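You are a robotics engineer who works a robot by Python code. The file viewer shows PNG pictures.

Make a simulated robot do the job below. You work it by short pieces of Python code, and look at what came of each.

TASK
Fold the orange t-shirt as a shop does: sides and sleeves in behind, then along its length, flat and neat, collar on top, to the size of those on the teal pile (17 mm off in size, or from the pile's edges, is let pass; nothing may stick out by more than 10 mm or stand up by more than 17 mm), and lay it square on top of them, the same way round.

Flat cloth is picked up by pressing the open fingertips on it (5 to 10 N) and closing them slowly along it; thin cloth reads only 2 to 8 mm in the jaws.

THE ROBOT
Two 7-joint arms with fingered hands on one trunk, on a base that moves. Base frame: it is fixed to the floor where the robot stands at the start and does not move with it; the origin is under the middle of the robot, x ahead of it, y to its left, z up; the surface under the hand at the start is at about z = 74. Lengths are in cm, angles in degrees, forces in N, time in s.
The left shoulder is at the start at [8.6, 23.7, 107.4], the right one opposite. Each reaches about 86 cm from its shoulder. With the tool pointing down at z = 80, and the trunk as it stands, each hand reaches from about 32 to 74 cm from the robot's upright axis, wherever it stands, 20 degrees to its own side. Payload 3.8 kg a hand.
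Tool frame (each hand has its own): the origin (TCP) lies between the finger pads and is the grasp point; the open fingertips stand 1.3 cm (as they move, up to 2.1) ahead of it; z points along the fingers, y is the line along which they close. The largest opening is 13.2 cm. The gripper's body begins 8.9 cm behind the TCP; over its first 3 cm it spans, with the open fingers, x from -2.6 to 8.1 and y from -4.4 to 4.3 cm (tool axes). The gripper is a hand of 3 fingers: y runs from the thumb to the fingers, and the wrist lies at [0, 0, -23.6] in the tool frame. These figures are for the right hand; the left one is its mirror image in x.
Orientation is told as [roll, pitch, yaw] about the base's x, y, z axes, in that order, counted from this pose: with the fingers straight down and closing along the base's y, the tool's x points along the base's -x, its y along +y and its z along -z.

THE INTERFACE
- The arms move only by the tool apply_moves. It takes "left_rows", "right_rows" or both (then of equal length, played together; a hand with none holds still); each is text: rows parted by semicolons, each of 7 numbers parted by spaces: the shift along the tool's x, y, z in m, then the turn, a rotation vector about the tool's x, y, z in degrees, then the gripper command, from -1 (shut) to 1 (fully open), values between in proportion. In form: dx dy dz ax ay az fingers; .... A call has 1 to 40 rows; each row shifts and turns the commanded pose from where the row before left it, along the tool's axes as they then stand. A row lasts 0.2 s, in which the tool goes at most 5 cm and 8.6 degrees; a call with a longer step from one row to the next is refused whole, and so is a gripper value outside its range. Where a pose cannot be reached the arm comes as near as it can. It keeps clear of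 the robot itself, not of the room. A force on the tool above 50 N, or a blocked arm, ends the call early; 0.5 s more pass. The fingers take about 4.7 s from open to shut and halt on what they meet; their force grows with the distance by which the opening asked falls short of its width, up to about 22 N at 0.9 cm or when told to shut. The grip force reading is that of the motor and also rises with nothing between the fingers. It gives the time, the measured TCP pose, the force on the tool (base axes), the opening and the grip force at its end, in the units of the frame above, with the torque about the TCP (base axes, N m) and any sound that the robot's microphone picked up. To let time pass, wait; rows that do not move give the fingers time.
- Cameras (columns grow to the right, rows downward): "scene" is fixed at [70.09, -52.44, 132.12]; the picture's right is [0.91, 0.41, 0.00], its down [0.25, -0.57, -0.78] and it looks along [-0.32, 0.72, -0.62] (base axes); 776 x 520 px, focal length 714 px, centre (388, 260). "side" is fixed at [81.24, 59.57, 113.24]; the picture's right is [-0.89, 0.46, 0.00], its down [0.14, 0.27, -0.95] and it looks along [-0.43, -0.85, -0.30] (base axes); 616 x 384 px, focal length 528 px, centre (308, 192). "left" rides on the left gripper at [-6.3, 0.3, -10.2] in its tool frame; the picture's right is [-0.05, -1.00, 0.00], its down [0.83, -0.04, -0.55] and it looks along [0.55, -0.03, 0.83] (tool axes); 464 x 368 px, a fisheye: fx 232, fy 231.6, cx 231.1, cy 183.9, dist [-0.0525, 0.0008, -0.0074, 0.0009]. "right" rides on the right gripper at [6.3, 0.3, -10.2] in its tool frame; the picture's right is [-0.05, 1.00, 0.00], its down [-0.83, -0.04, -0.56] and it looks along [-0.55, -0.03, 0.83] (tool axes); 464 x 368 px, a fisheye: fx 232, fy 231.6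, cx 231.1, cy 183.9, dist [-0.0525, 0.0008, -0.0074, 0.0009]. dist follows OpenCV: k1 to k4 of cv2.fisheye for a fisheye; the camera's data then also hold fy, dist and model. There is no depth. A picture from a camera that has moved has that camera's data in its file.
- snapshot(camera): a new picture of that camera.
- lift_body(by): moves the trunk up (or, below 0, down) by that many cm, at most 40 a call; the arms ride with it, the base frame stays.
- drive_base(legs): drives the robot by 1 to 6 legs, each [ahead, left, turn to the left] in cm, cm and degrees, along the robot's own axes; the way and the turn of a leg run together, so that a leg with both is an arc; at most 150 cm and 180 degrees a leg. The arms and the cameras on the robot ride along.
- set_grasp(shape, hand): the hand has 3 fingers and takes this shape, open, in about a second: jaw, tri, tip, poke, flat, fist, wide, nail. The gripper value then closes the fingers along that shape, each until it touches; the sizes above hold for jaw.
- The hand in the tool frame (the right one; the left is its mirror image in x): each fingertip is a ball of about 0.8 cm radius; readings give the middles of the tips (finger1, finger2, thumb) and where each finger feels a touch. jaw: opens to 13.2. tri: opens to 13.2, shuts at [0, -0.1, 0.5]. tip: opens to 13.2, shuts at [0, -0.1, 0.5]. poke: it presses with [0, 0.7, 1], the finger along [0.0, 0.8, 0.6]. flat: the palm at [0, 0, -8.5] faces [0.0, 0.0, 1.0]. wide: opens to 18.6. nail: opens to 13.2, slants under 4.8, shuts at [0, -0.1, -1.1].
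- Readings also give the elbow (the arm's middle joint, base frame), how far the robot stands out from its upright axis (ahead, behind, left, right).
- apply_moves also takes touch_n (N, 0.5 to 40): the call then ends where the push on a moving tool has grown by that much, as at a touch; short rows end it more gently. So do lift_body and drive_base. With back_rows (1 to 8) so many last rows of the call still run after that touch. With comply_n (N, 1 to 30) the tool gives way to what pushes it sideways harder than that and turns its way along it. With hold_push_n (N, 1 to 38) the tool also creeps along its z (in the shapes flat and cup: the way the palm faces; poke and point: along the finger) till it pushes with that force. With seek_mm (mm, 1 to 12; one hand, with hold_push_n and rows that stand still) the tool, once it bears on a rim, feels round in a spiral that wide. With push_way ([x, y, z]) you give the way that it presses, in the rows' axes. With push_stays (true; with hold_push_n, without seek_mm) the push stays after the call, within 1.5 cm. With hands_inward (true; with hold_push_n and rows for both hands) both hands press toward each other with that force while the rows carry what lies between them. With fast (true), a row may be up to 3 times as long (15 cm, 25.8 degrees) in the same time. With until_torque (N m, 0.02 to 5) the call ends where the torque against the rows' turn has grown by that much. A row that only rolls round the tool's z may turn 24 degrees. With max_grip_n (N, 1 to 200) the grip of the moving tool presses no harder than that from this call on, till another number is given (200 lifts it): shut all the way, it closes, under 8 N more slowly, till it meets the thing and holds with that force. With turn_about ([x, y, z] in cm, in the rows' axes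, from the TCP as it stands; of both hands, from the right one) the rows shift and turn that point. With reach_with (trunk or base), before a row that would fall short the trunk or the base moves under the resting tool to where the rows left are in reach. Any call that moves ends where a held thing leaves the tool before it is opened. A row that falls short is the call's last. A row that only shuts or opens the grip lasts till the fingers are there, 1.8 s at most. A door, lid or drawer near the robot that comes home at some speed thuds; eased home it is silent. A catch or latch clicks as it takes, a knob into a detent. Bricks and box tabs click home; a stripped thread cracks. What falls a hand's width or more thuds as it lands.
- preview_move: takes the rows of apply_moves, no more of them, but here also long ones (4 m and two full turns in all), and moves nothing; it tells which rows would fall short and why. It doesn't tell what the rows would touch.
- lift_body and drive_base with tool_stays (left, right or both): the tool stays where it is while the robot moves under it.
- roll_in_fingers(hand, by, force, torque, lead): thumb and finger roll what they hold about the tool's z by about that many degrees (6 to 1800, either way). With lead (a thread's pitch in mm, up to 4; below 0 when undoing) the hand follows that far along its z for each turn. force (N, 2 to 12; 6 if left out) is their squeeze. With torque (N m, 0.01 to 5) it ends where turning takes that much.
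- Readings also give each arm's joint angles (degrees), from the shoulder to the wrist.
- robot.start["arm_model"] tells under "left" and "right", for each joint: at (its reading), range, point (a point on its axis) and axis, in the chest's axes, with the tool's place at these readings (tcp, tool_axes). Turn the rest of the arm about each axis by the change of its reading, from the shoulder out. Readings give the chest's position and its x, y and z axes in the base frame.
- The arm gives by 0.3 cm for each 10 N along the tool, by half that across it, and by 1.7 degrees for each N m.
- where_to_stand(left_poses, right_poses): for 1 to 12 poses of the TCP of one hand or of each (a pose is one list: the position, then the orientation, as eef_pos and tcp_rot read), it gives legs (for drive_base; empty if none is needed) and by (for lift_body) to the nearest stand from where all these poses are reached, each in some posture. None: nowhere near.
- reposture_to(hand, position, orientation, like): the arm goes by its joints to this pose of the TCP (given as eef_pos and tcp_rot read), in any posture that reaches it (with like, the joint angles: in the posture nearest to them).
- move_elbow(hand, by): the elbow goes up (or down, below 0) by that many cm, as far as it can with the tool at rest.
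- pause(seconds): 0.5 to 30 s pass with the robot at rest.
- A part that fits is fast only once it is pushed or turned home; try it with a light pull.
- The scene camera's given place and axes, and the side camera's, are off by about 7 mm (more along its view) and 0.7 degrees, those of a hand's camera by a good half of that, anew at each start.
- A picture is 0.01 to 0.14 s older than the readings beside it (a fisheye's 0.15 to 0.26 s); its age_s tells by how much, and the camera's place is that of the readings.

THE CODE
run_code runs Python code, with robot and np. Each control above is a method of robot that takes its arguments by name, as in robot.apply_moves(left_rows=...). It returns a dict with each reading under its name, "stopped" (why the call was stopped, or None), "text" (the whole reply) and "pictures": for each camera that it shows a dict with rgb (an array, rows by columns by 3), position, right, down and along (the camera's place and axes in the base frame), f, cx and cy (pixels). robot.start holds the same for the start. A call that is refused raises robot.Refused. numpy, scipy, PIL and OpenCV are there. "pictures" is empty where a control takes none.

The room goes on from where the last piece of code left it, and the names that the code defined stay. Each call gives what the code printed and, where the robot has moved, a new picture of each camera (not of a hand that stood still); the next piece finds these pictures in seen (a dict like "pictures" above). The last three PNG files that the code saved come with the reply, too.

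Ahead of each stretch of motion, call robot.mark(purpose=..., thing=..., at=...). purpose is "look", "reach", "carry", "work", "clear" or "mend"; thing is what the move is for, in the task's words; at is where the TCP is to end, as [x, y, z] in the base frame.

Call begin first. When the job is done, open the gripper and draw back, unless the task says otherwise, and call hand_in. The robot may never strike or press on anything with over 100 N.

Request:
begin()

```text
The code runs in /workdir/runs/start0.
clock: 0.0
left_eef_pos: [48.58, 22.0, 93.91]
left_tcp_rot: [0.1, 0.1, 0.4]
left_force: [0.0, 0.0, 0.0]
left_torque: [0.0, 0.0, 0.0]
left_gripper_width: 13.2
left_grip_force: 0.0
left_shape: jaw
left_fingertips: [[-1.17, 7.39, 0.46], [1.23, 7.35, 0.5], [0.03, -7.51, 0.38]]
left_joint angles: [93.0, 67.0, -40.0, 108.0, -86.6, 111.4, -27.7]
left_elbow: [33.0, 45.0, 106.61]
right_eef_pos: [37.8, -21.5, 93.84]
right_tcp_rot: [-0.1, -0.1, 0.3]
right_force: [0.0, 0.0, 0.0]
right_torque: [0.0, 0.0, 0.0]
right_gripper_width: 13.2
right_grip_force: 0.2
right_shape: jaw
right_fingertips: [[1.12, 7.39, 0.53], [-1.25, 7.32, 0.49], [-0.05, -7.57, 0.4]]
right_joint angles: [87.5, 74.6, -33.0, 131.4, 104.0, -109.0, -11.4]
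right_elbow: [29.57, -48.3, 107.12]
trunk travel left (down, up): [-37.5, 10.7]
robot x, y, heading: [-0.02, -0.02, -0.0]
stands out: [57.0, 28.0, 52.0, 55.0]
chest position: [4.09, -0.02, 107.42]
chest axes: [[0.8929, 0.0, -0.4503], [0.0, 1.0, 0.0], [0.4503, 0.0, 0.8929]]
at 0 s; pictures: scene, right, left, side
```

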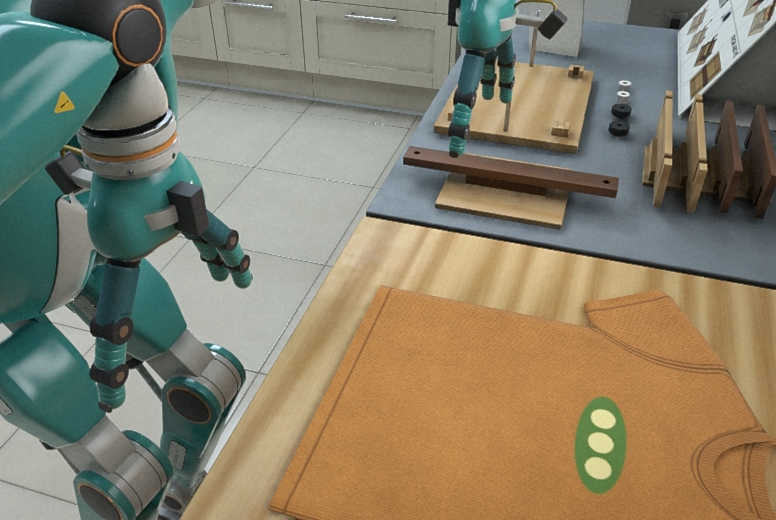

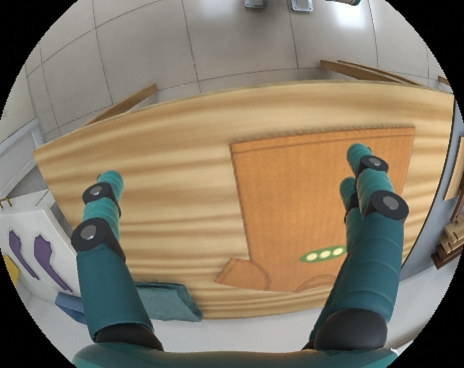

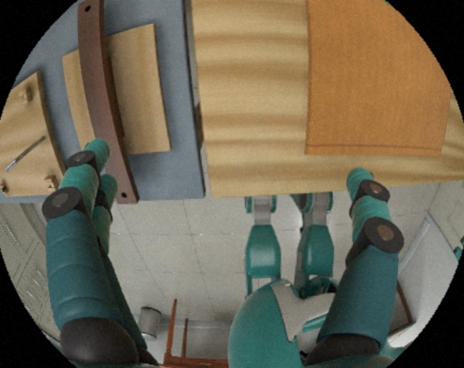

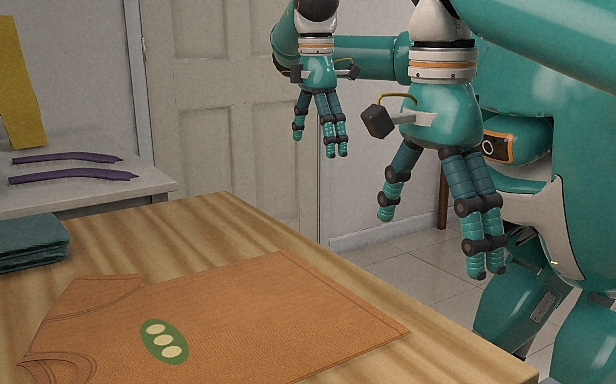

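```python
import numpy as np, cv2, json
from PIL import Image
S=robot.start
print(S.keys())
for k,v in S['pictures'].items():
    print(k,{a:(b if a!='rgb' else b.shape) for a,b in v.items()})
print(S['arm_model'])
def save(p,name,scale=2,crop=None):
    im=p['rgb'] if isinstance(p,dict) else p
    if crop: im=im[crop[1]:crop[3],crop[0]:crop[2]]
    im=cv2.resize(im,None,fx=scale,fy=scale,interpolation=cv2.INTER_CUBIC)
    Image.fromarray(im).save(name)
save(S['pictures']['scene'],'a.png',2)
save(S['pictures']['right'],'b.png',3)
save(S['pictures']['side'],'c.png',2.5)
```

```text
dict_keys(['stopped', 'text', 'clock', 'left_eef_pos', 'left_tcp_rot', 'left_force', 'left_torque', 'left_gripper_width', 'left_grip_force', 'left_shape', 'left_fingertips', 'left_joint angles', 'left_elbow', 'right_eef_pos', 'right_tcp_rot', 'right_force', 'right_torque', 'right_gripper_width', 'right_grip_force', 'right_shape', 'right_fingertips', 'right_joint angles', 'right_elbow', 'trunk travel left (down, up)', 'robot x, y, heading', 'stands out', 'chest position', 'chest axes', 'pictures', 'arm_model'])
scene {'position': array([ 70.09, -52.44, 132.12]), 'right': array([0.9138, 0.4062, 0.    ]), 'down': array([ 0.2516, -0.5662, -0.7849]), 'along': array([-0.3188,  0.7173, -0.6196]), 'f': 714.3, 'cx': 388.0, 'cy': 260.0, 'age_s': 0.045, 'rgb': (520, 776, 3)}
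right {'position': array([ 31.46, -21.09, 104.04]), 'right': array([ 0.0484,  0.9989, -0.0014]), 'down': array([ 0.8302, -0.0395,  0.5561]), 'along': array([ 0.5555, -0.0282, -0.8311]), 'f': 232.0, 'cx': 231.1, 'cy': 183.9, 'fy': 231.6, 'dist': array([-0.0525,  0.0008, -0.0074,  0.0009]), 'model': 'fisheye', 'age_s': 0.231, 'rgb': (368, 464, 3)}
left {'position': array([ 54.9 ,  22.35, 104.21]), 'right': array([ 0.0582, -0.9983, -0.0013]), 'down': array([-0.8289, -0.0491,  0.5573]), 'along': array([-0.5564, -0.0314, -0.8304]), 'f': 232.0, 'cx': 231.1, 'cy': 183.9, 'fy': 231.6, 'dist': array([-0.0525,  0.0008, -0.0074,  0.0009]), 'model': 'fisheye', 'age_s': 0.209, 'rgb': (368, 464, 3)}
side {'position': array([ 81.24,  59.57, 113.24]), 'right': array([-0.8903,  0.4553,  0.    ]), 'down': array([ 0.1379,  0.2696, -0.953 ]), 'along': array([-0.434 , -0.8485, -0.3029]), 'f': 527.5, 'cx': 308.0, 'cy': 192.0, 'age_s': 0.04, 'rgb': (384, 616, 3)}
{'left': {'at': [92.99, 66.96, -39.98, 108.04, -86.59, 111.43, -27.67], 'range': [[-66.0, 170.0], [-23.0, 147.0], [-147.0, 147.0], [2.0, 144.0], [-164.0, 164.0], [-115.0, 115.0], [-172.0, 172.0]], 'point': [[2.0, 17.39, 0.0], [4.04, 23.66, 2.05], [10.28, 30.61, 4.54], [26.16, 44.99, 12.24], [30.56, 38.6, 18.51], [35.17, 21.97, 29.07], [37.64, 21.98, 24.16]], 'axis': [[0.0, -0.9553, -0.2955], [-0.0522, -0.2951, 0.954], [-0.645, -0.7194, -0.2578], [0.6178, -0.2922, -0.7301], [-0.228, 0.822, -0.5219], [0.788, 0.4706, 0.397], [-0.4491, -0.0017, 0.8935]], 'slides': [False, False, False, False, False, False, False], 'tcp': [45.79, 22.01, 7.95], 'tool_axes': [[-0.8935, -0.007, -0.4491], [-0.007, 1.0, -0.0016], [0.4491, 0.0017, -0.8935]]}, 'right': {'at': [87.47, 74.56, -33.03, 131.36, 104.02, -108.96, -11.36], 'range': [[-66.0, 170.0], [-23.0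, 147.0], [-147.0, 147.0], [2.0, 144.0], [-164.0, 164.0], [-115.0, 115.0], [-172.0, 172.0]], 'point': [[2.0, -17.39, 0.0], [4.04, -23.72, 1.86], [9.25, -31.56, 4.05], [22.87, -48.34, 11.21], [25.19, -40.28, 16.6], [25.51, -21.49, 24.12], [28.0, -21.49, 19.21]], 'axis': [[0.0, -0.9553, 0.2955], [-0.0442, -0.2952, -0.9544], [0.5387, -0.8116, 0.2261], [-0.6813, -0.2618, 0.6836], [0.0159, 0.9283, 0.3715], [0.8751, -0.1927, 0.4439], [0.4522, -0.0009, -0.8919]], 'slides': [False, False, False, False, False, False, False], 'tcp': [36.2, -21.51, 3.04], 'tool_axes': [[-0.8919, -0.0044, -0.4522], [-0.0035, 1.0, -0.0028], [0.4522, -0.0009, -0.8919]]}}
at 0 s; pictures: a.png, b.png, c.png
```

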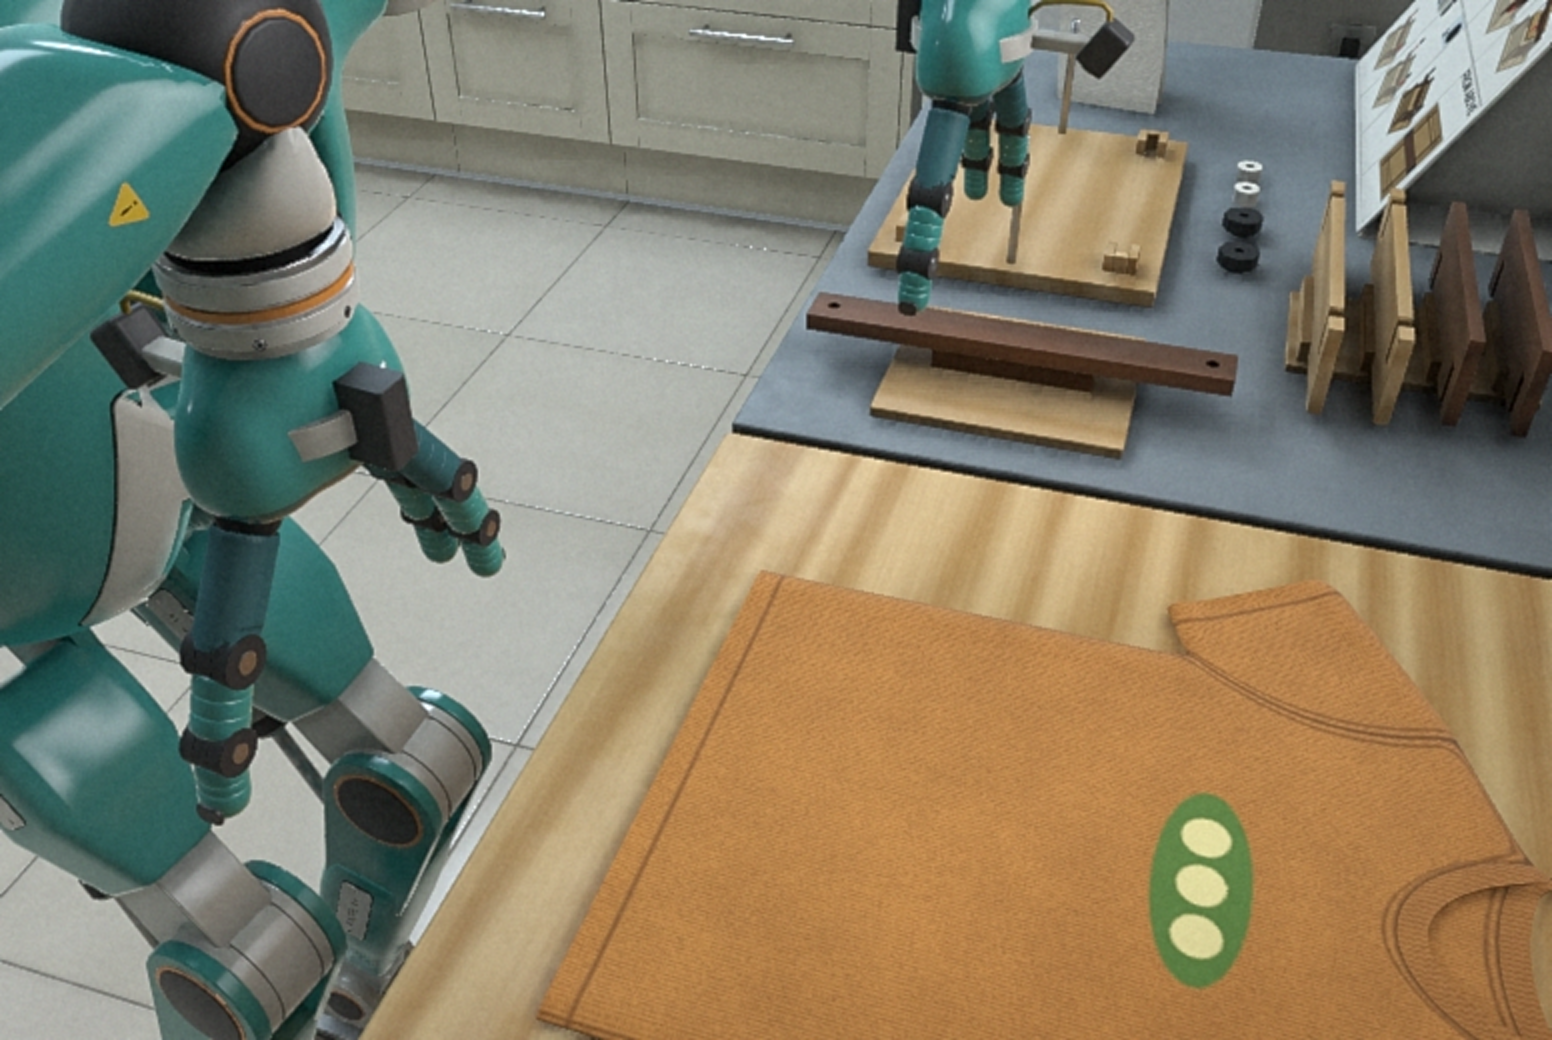

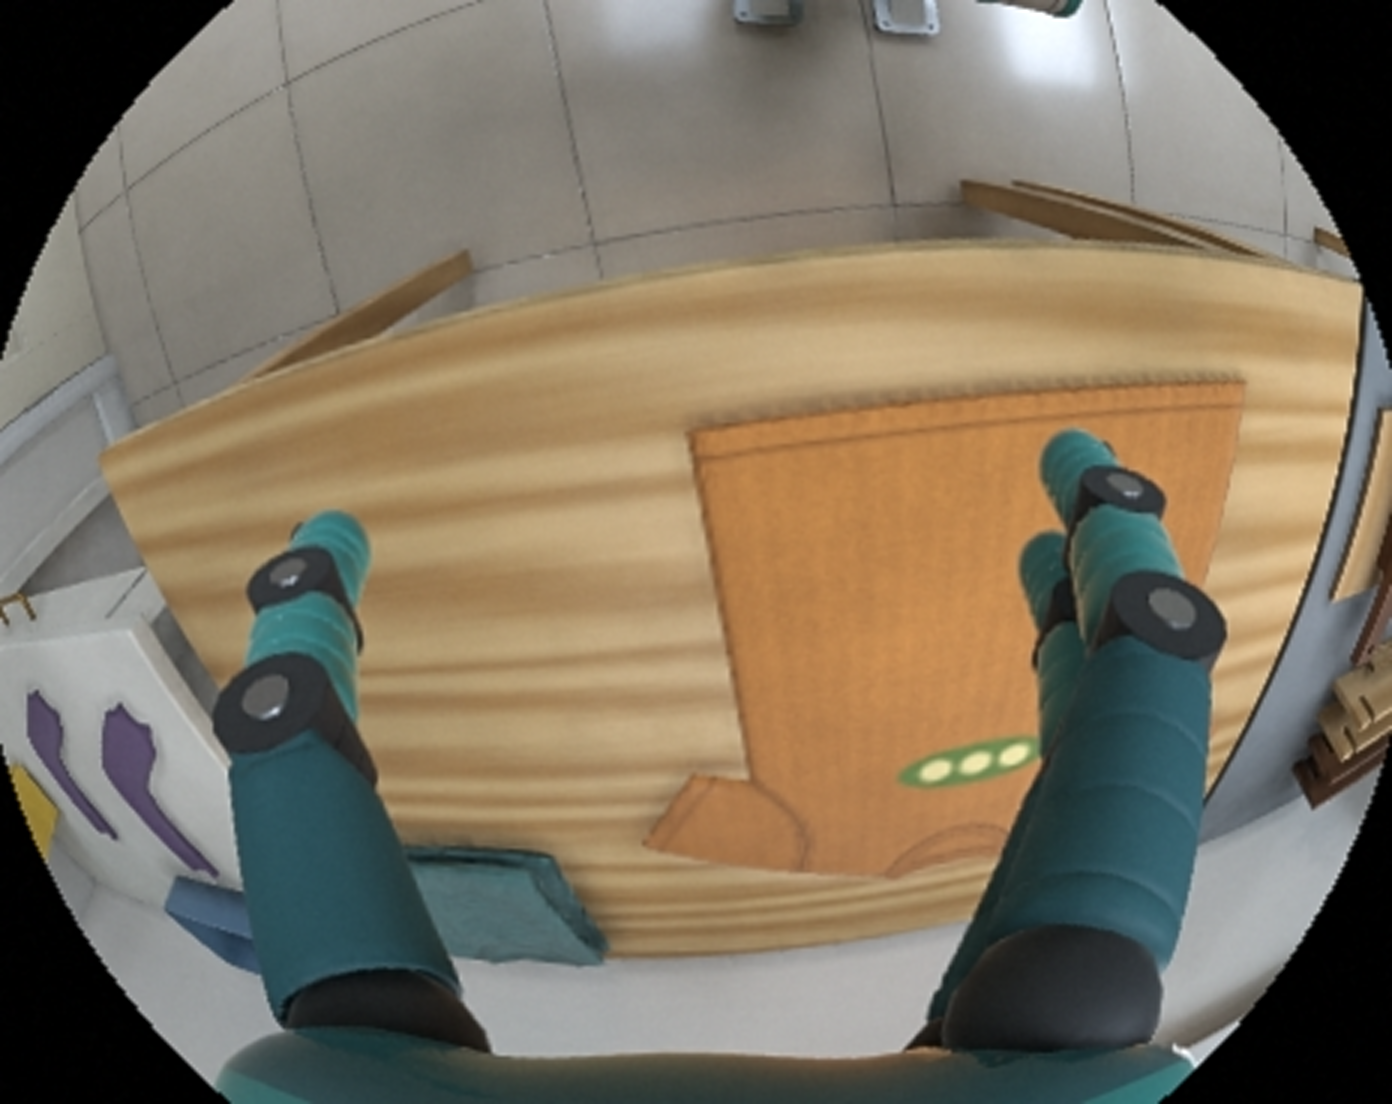

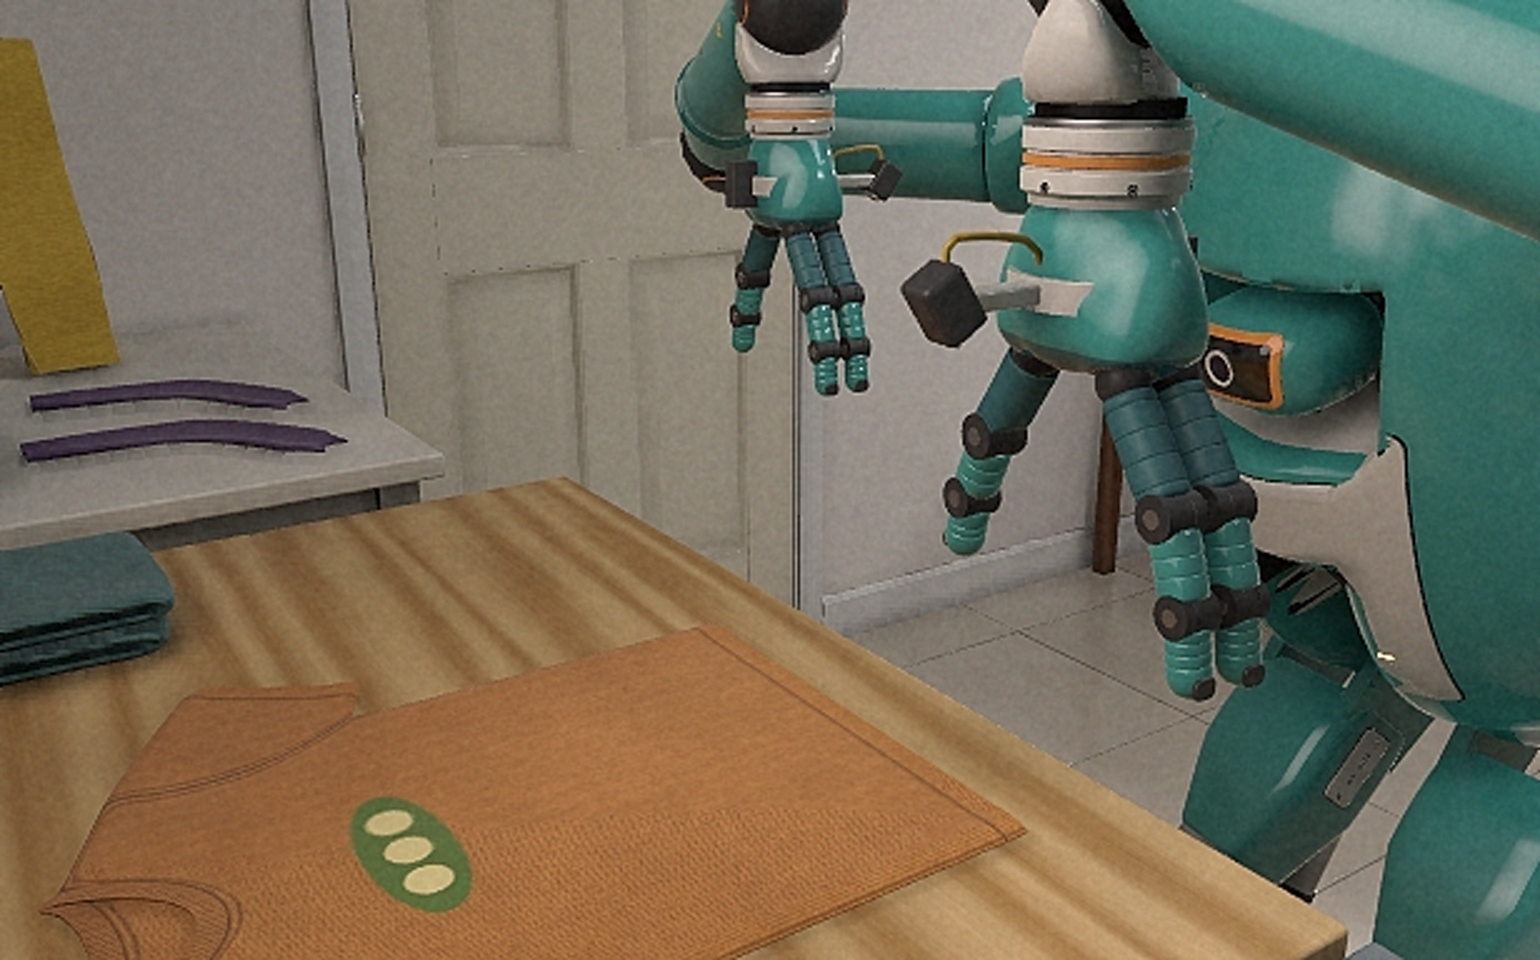

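```python
def proj(p,P):
    P=np.asarray(P,float)
    d=P-np.asarray(p['position'])
    x=d@np.asarray(p['right']); y=d@np.asarray(p['down']); z=d@np.asarray(p['along'])
    if p.get('model')=='fisheye':
        r=np.hypot(x,y); th=np.arctan2(r,z); k=p['dist']
        td=th*(1+k[0]*th**2+k[1]*th**4+k[2]*th**6+k[3]*th**8)
        s=td/np.maximum(r,1e-9)
        u=p['cx']+p['f']*x*s; v=p['cy']+p['fy']*y*s
        bad=th>1.45
    else:
        u=p['cx']+p['f']*x/z; v=p['cy']+p['f']*y/z; bad=z<=0
    u=np.where(bad,-1e4,u); v=np.where(bad,-1e4,v)
    return np.stack([u,v],-1)
def ray(p,u,v):
    if p.get('model')=='fisheye':
        a=(u-p['cx'])/p['f']; b=(v-p['cy'])/p['fy']; td=np.hypot(a,b); k=p['dist']; th=td
        for i in range(30):
            th=td/(1+k[0]*th**2+k[1]*th**4+k[2]*th**6+k[3]*th**8)
        s=np.sin(th)/max(td,1e-9); c=np.array([a*s,b*s,np.cos(th)])
    else:
        c=np.array([(u-p['cx'])/p['f'],(v-p['cy'])/p['f'],1.])
    d=c[0]*np.asarray(p['right'])+c[1]*np.asarray(p['down'])+c[2]*np.asarray(p['along'])
    return d/np.linalg.norm(d)
def hit(p,u,v,z=74):
    d=ray(p,u,v); o=np.asarray(p['position']); return o+d*(z-o[2])/d[2]
def tri(obs):
    A=np.zeros((3,3)); b=np.zeros(3)
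    for p,u,v in obs:
        d=ray(p,u,v); M=np.eye(3)-np.outer(d,d); A+=M; b+=M@np.asarray(p['position'])
    X=np.linalg.solve(A,b)
    return X,[np.round(proj(p,X)-[u,v],1) for p,u,v in obs]
def ortho(p,name=None,z=74,xr=(25,115),yr=(-85,45),s=10,grid=True,step=10):
    # picture up = +x, picture left = +y
    xs=xr[1]-(np.arange(int((xr[1]-xr[0])*s))+.5)/s
    ys=yr[1]-(np.arange(int((yr[1]-yr[0])*s))+.5)/s
    X,Y=np.meshgrid(xs,ys,indexing='ij')
    uv=proj(p,np.stack([X,Y,np.full_like(X,z)],-1)).astype(np.float32)
    im=cv2.remap(p['rgb'],uv[...,0],uv[...,1],cv2.INTER_CUBIC)
    if grid:
        ov=im.copy()
        for x in range(int(np.ceil(xr[0]/step)*step),int(xr[1])+1,step):
            r=int((xr[1]-x)*s); cv2.line(ov,(0,r),(im.shape[1],r),(255,255,255),1); cv2.putText(im,str(x),(2,r-2),0,.5,(255,0,0),2);cv2.putText(ov,str(x),(2,r-2),0,.5,(255,0,0),2)
        for y in range(int(np.ceil(yr[0]/step)*step),int(yr[1])+1,step):
            c=int((yr[1]-y)*s); cv2.line(ov,(c,0),(c,im.shape[0]),(255,255,255),1); cv2.putText(im,str(y),(c+2,14),0,.5,(255,0,0),2);cv2.putText(ov,str(y),(c+2,14),0,.5,(255,0,0),2)
        im=cv2.addWeighted(im,.65,ov,.35,0)
    if name: Image.fromarray(im).save(name)
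    return im
P0=S['pictures']
ortho(P0['scene'],'a.png'); ortho(P0['right'],'b.png'); ortho(P0['side'],'c.png');
```

```text
at 0 s; pictures: a.png, b.png, c.png
```

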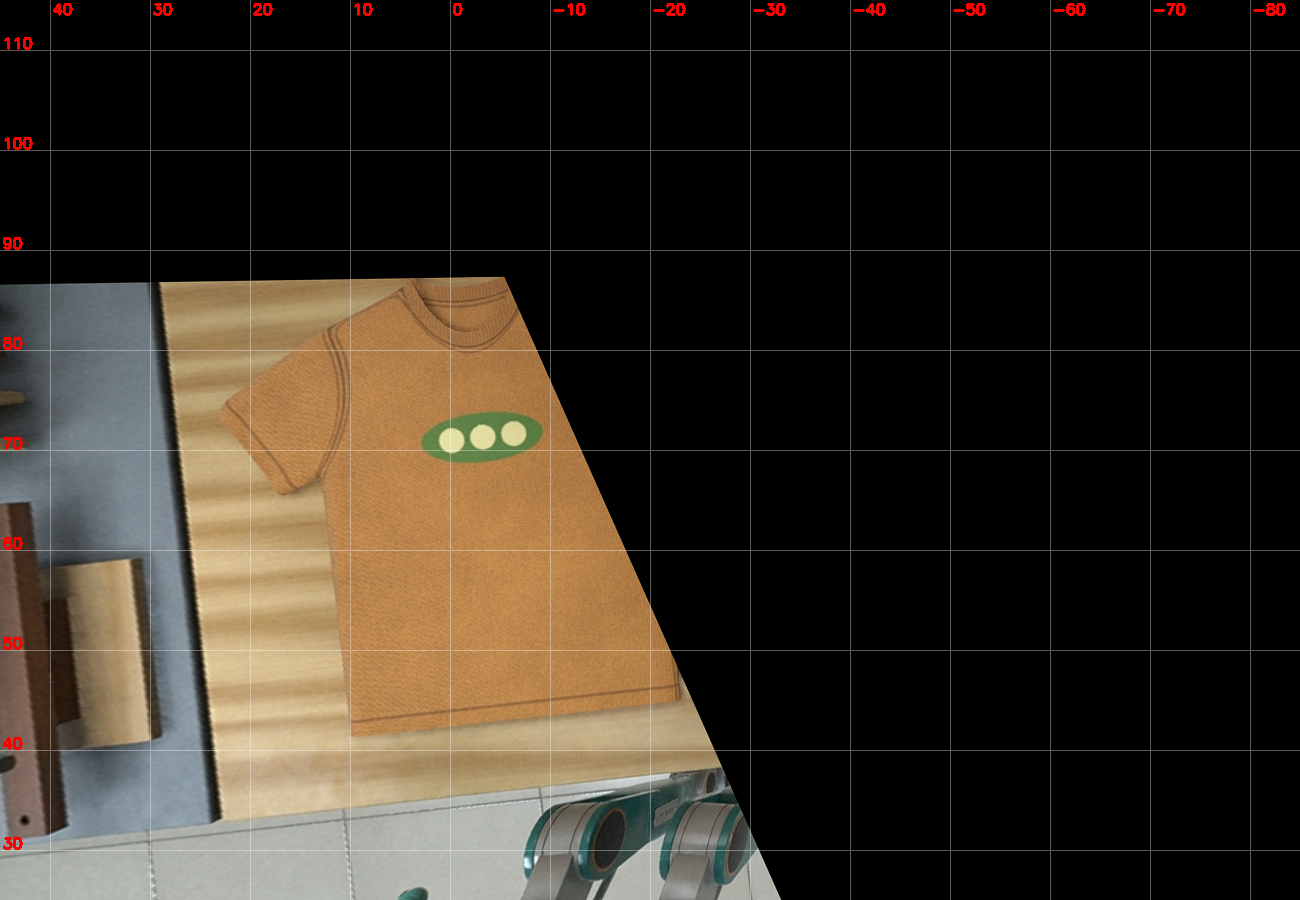

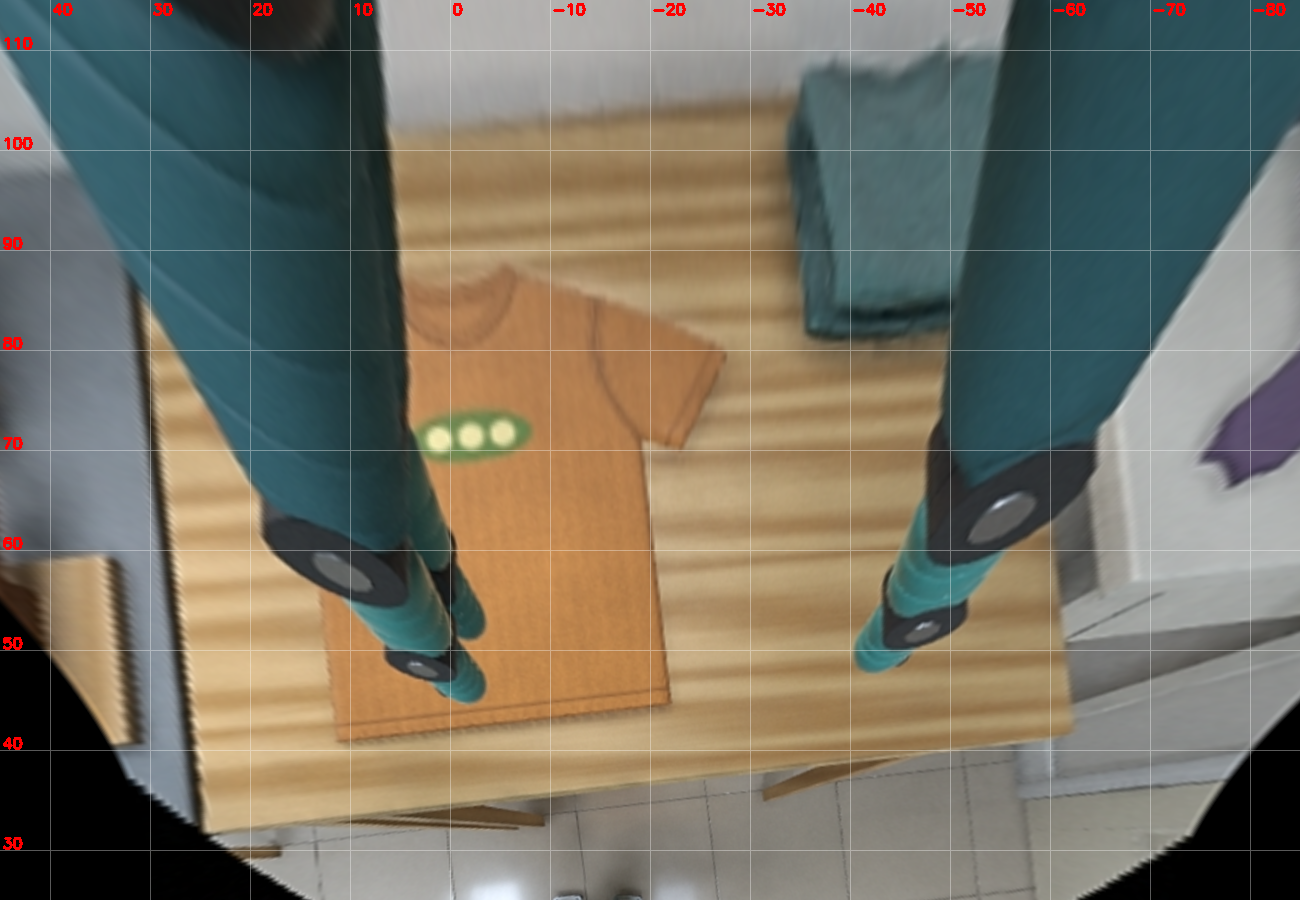

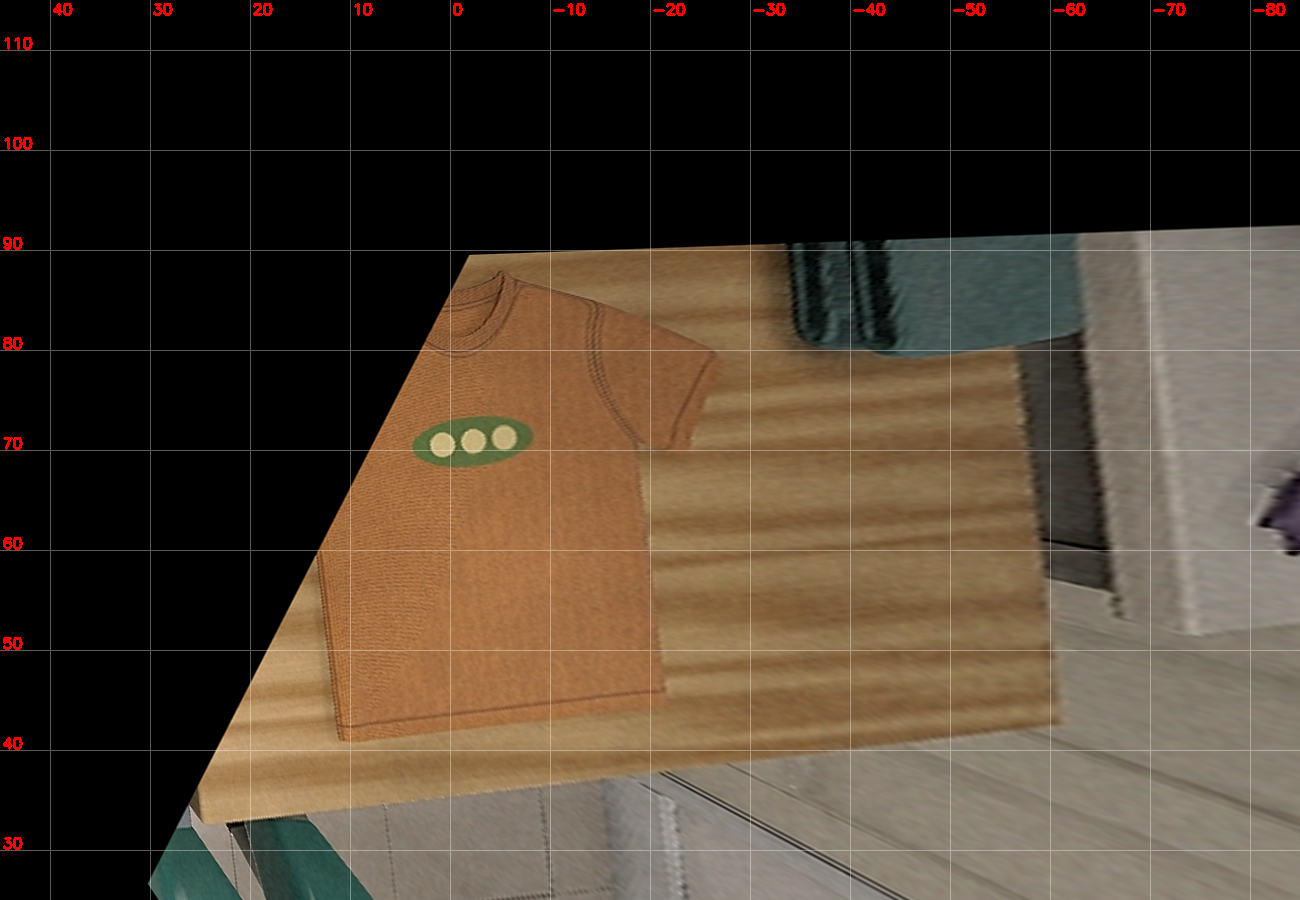

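```python
def snap(cam,n=6):
    ims=[];p=None
    for i in range(n):
        r=robot.snapshot(camera=cam)
        p=r['pictures'][cam] if 'pictures' in r else r
        ims.append(p['rgb'].astype(np.float32))
    p=dict(p); p['rgb']=np.clip(np.mean(ims,0)+.5,0,255).astype(np.uint8)
    return p
def gam(im,g=0.6):
    return (255*(im/255.)**g).astype(np.uint8)
A0={c:snap(c) for c in ['scene','side','left','right']}
save(gam(A0['side']['rgb']),'a.png',9,(0,195,150,300))
save(gam(A0['right']['rgb']),'b.png',10,(110,255,240,335))
save(A0['scene'],'c.png',6,(570,330,776,520))
```

```text
at 0 s; pictures: a.png, b.png, c.png
```

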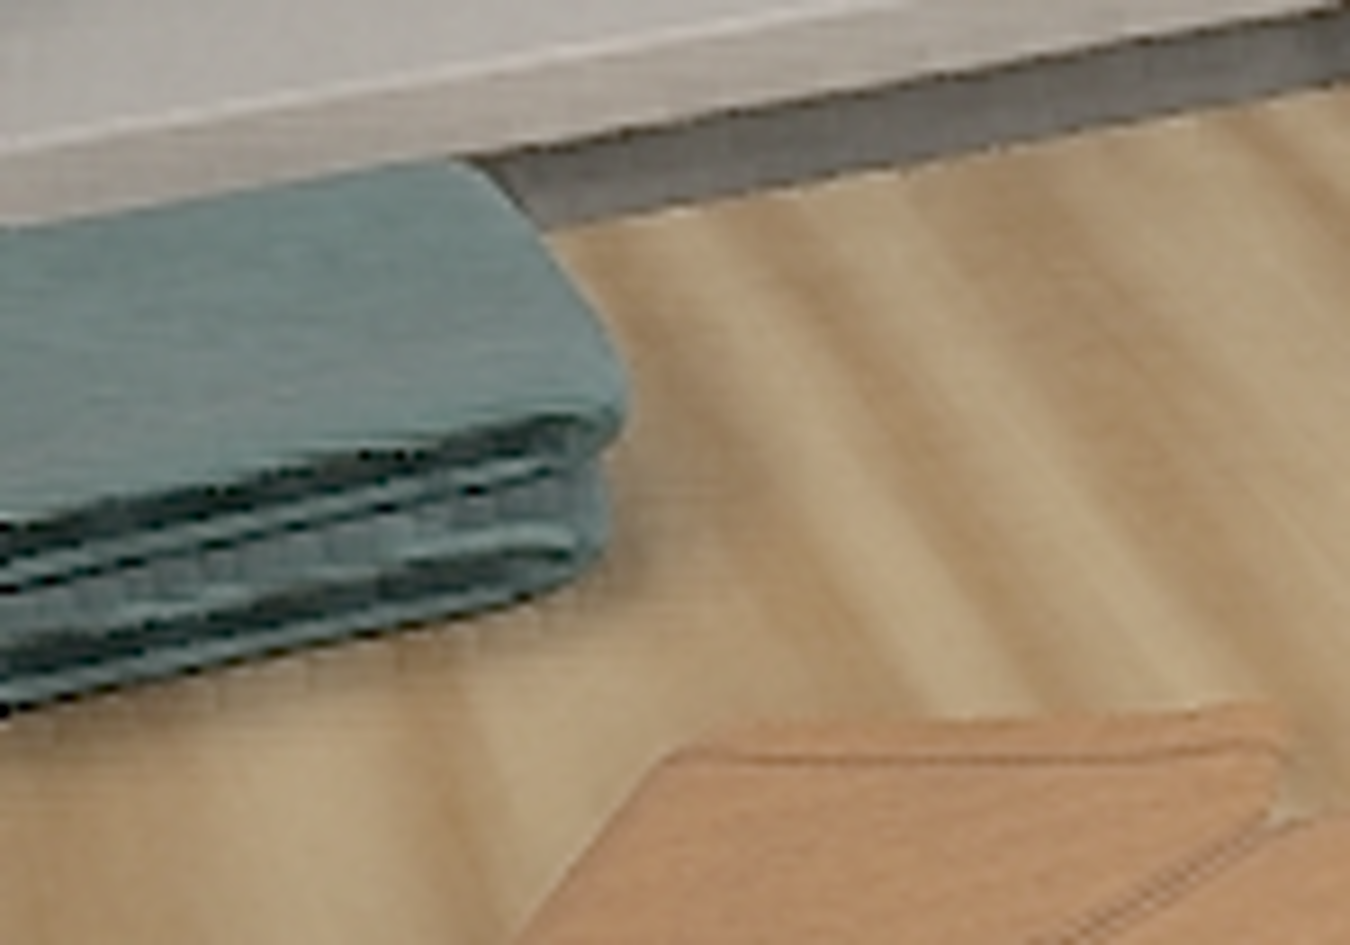

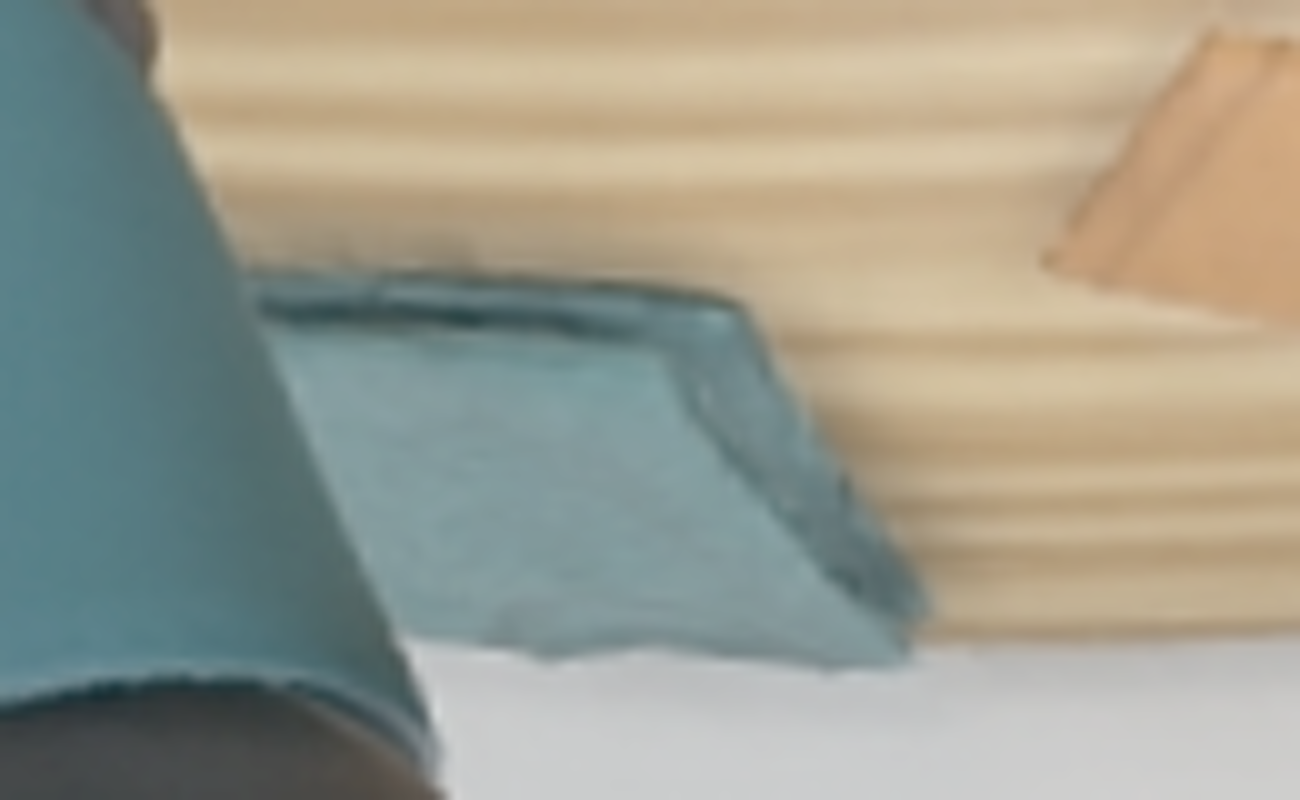

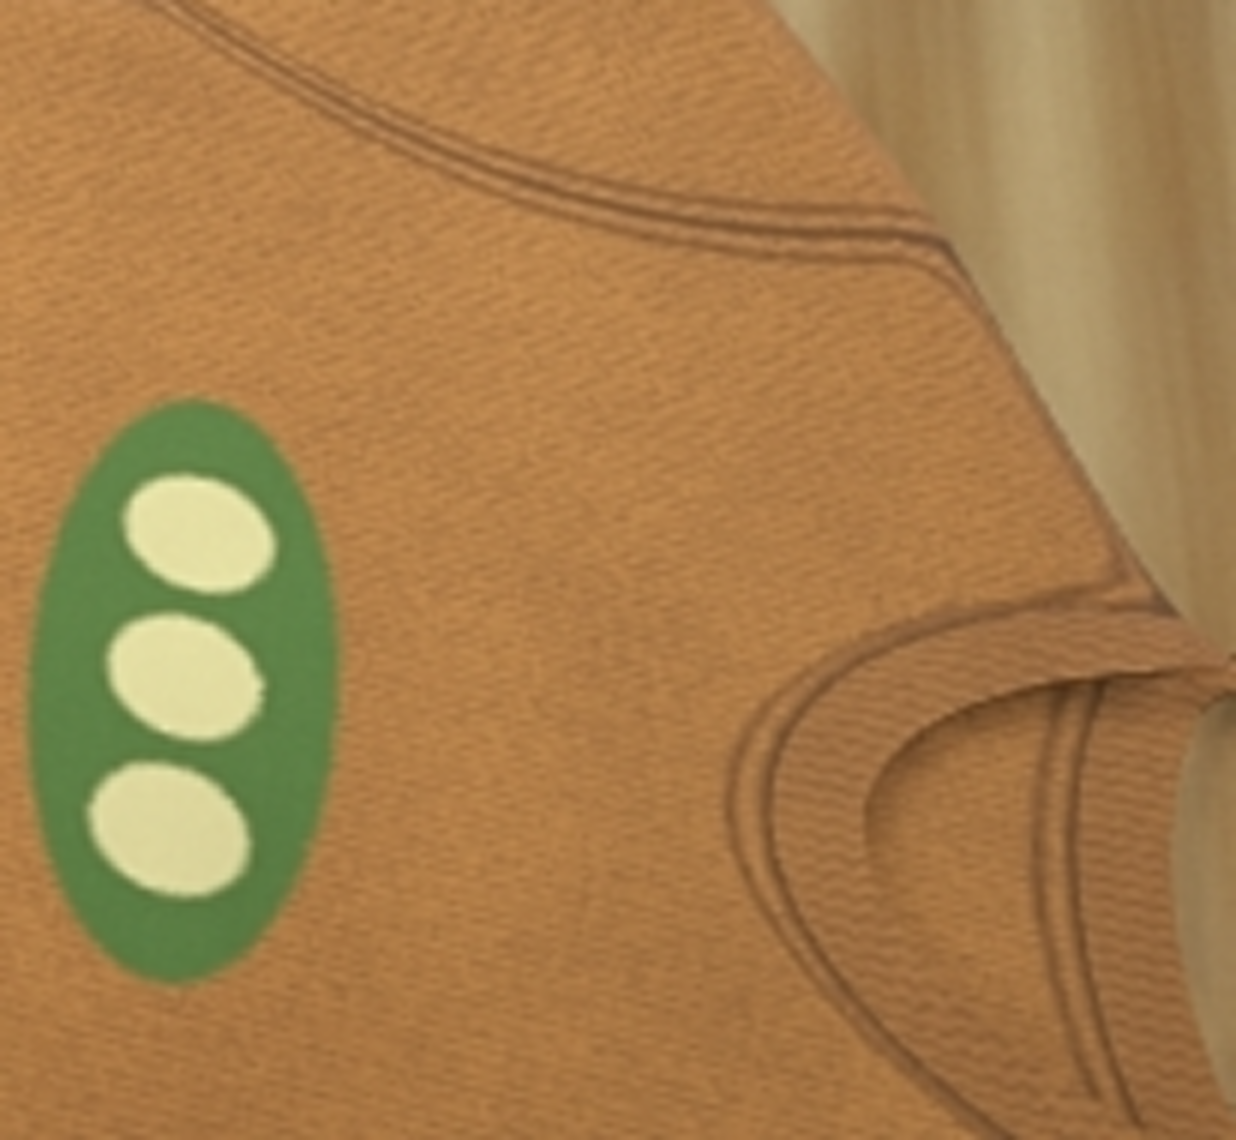

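```python
from scipy.spatial.transform import Rotation as Rot, Slerp
from scipy.optimize import least_squares
TH=6.4
Rt=Rot.from_euler('z',TH,degrees=True).as_matrix()
def W(u,v,z): return Rt@np.array([u,v,z],float)
def T(P): return np.asarray(P)@Rt
def orthoT(p,name=None,z=74,ur=(30,105),vr=(-70,25),s=12,grid=True,step=5,g=1.0):
    us=ur[1]-(np.arange(int((ur[1]-ur[0])*s))+.5)/s
    vs=vr[1]-(np.arange(int((vr[1]-vr[0])*s))+.5)/s
    U,V=np.meshgrid(us,vs,indexing='ij')
    uv=proj(p,np.stack([U,V,np.full_like(U,z)],-1)@Rt.T).astype(np.float32)
    im=cv2.remap(gam(p['rgb'],g),uv[...,0],uv[...,1],cv2.INTER_CUBIC)
    if grid:
        ov=im.copy()
        X=range(int(np.ceil(ur[0]/step)*step),int(ur[1])+1,step); Y=range(int(np.ceil(vr[0]/step)*step),int(vr[1])+1,step)
        for x in X:
            r=int((ur[1]-x)*s); cv2.line(ov,(0,r),(im.shape[1],r),(255,255,255),1)
        for y in Y:
            c=int((vr[1]-y)*s); cv2.line(ov,(c,0),(c,im.shape[0]),(255,255,255),1)
        im=cv2.addWeighted(im,.7,ov,.3,0)
        for x in X: cv2.putText(im,str(x),(2,int((ur[1]-x)*s)-2),0,.45,(255,0,0),1,cv2.LINE_AA)
        for y in Y: cv2.putText(im,str(y),(int((vr[1]-y)*s)+2,14),0,.45,(255,0,0),1,cv2.LINE_AA)
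    if name: Image.fromarray(im).save(name)
    return im
a=orthoT(A0['right'],z=78,ur=(68,105),vr=(-68,-35),s=16,g=.7); b=orthoT(A0['side'],z=78,ur=(68,105),vr=(-68,-35),s=16,g=.7)
Image.fromarray(np.hstack([a,b])).save('a.png')
ims=[orthoT(A0[c],ur=(32,92),vr=(-40,25),s=10,z=74.2) for c in ['scene','side','right','left']]
Image.fromarray(np.vstack([np.hstack(ims[:2]),np.hstack(ims[2:])])).save('b.png')
print(tri([(A0['right'],176,290),(A0['side'],69,238)]))
# robot's own body
for z in (70,75,80,85):
    print(z,hit(A0['side'],585,280,z),hit(A0['scene'],42,312,z))
print('knee',tri([(A0['scene'],228,355),(A0['left'],262,232)]))
```

```text
(array([ 79.4613797 , -36.67522932,  77.1054418 ]), [array([-0.2,  0.4]), array([0.4, 0.6])])
70 [-1.00292146  6.72926695 70.        ] [ 1.87676015 -8.44155352 70.        ]
75 [ 8.50712959 12.83943497 75.        ] [  7.36720122 -11.982961    75.        ]
80 [18.01718063 18.94960299 80.        ] [ 12.85764229 -15.52436847  80.        ]
85 [27.52723168 25.05977101 85.        ] [ 18.34808336 -19.06577595  85.        ]
knee (array([12.23977519,  9.76267299, 55.36998079]), [array([-18.2, -27.4]), array([  4.9, -17.2])])
at 0 s; pictures: a.png, b.png
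```

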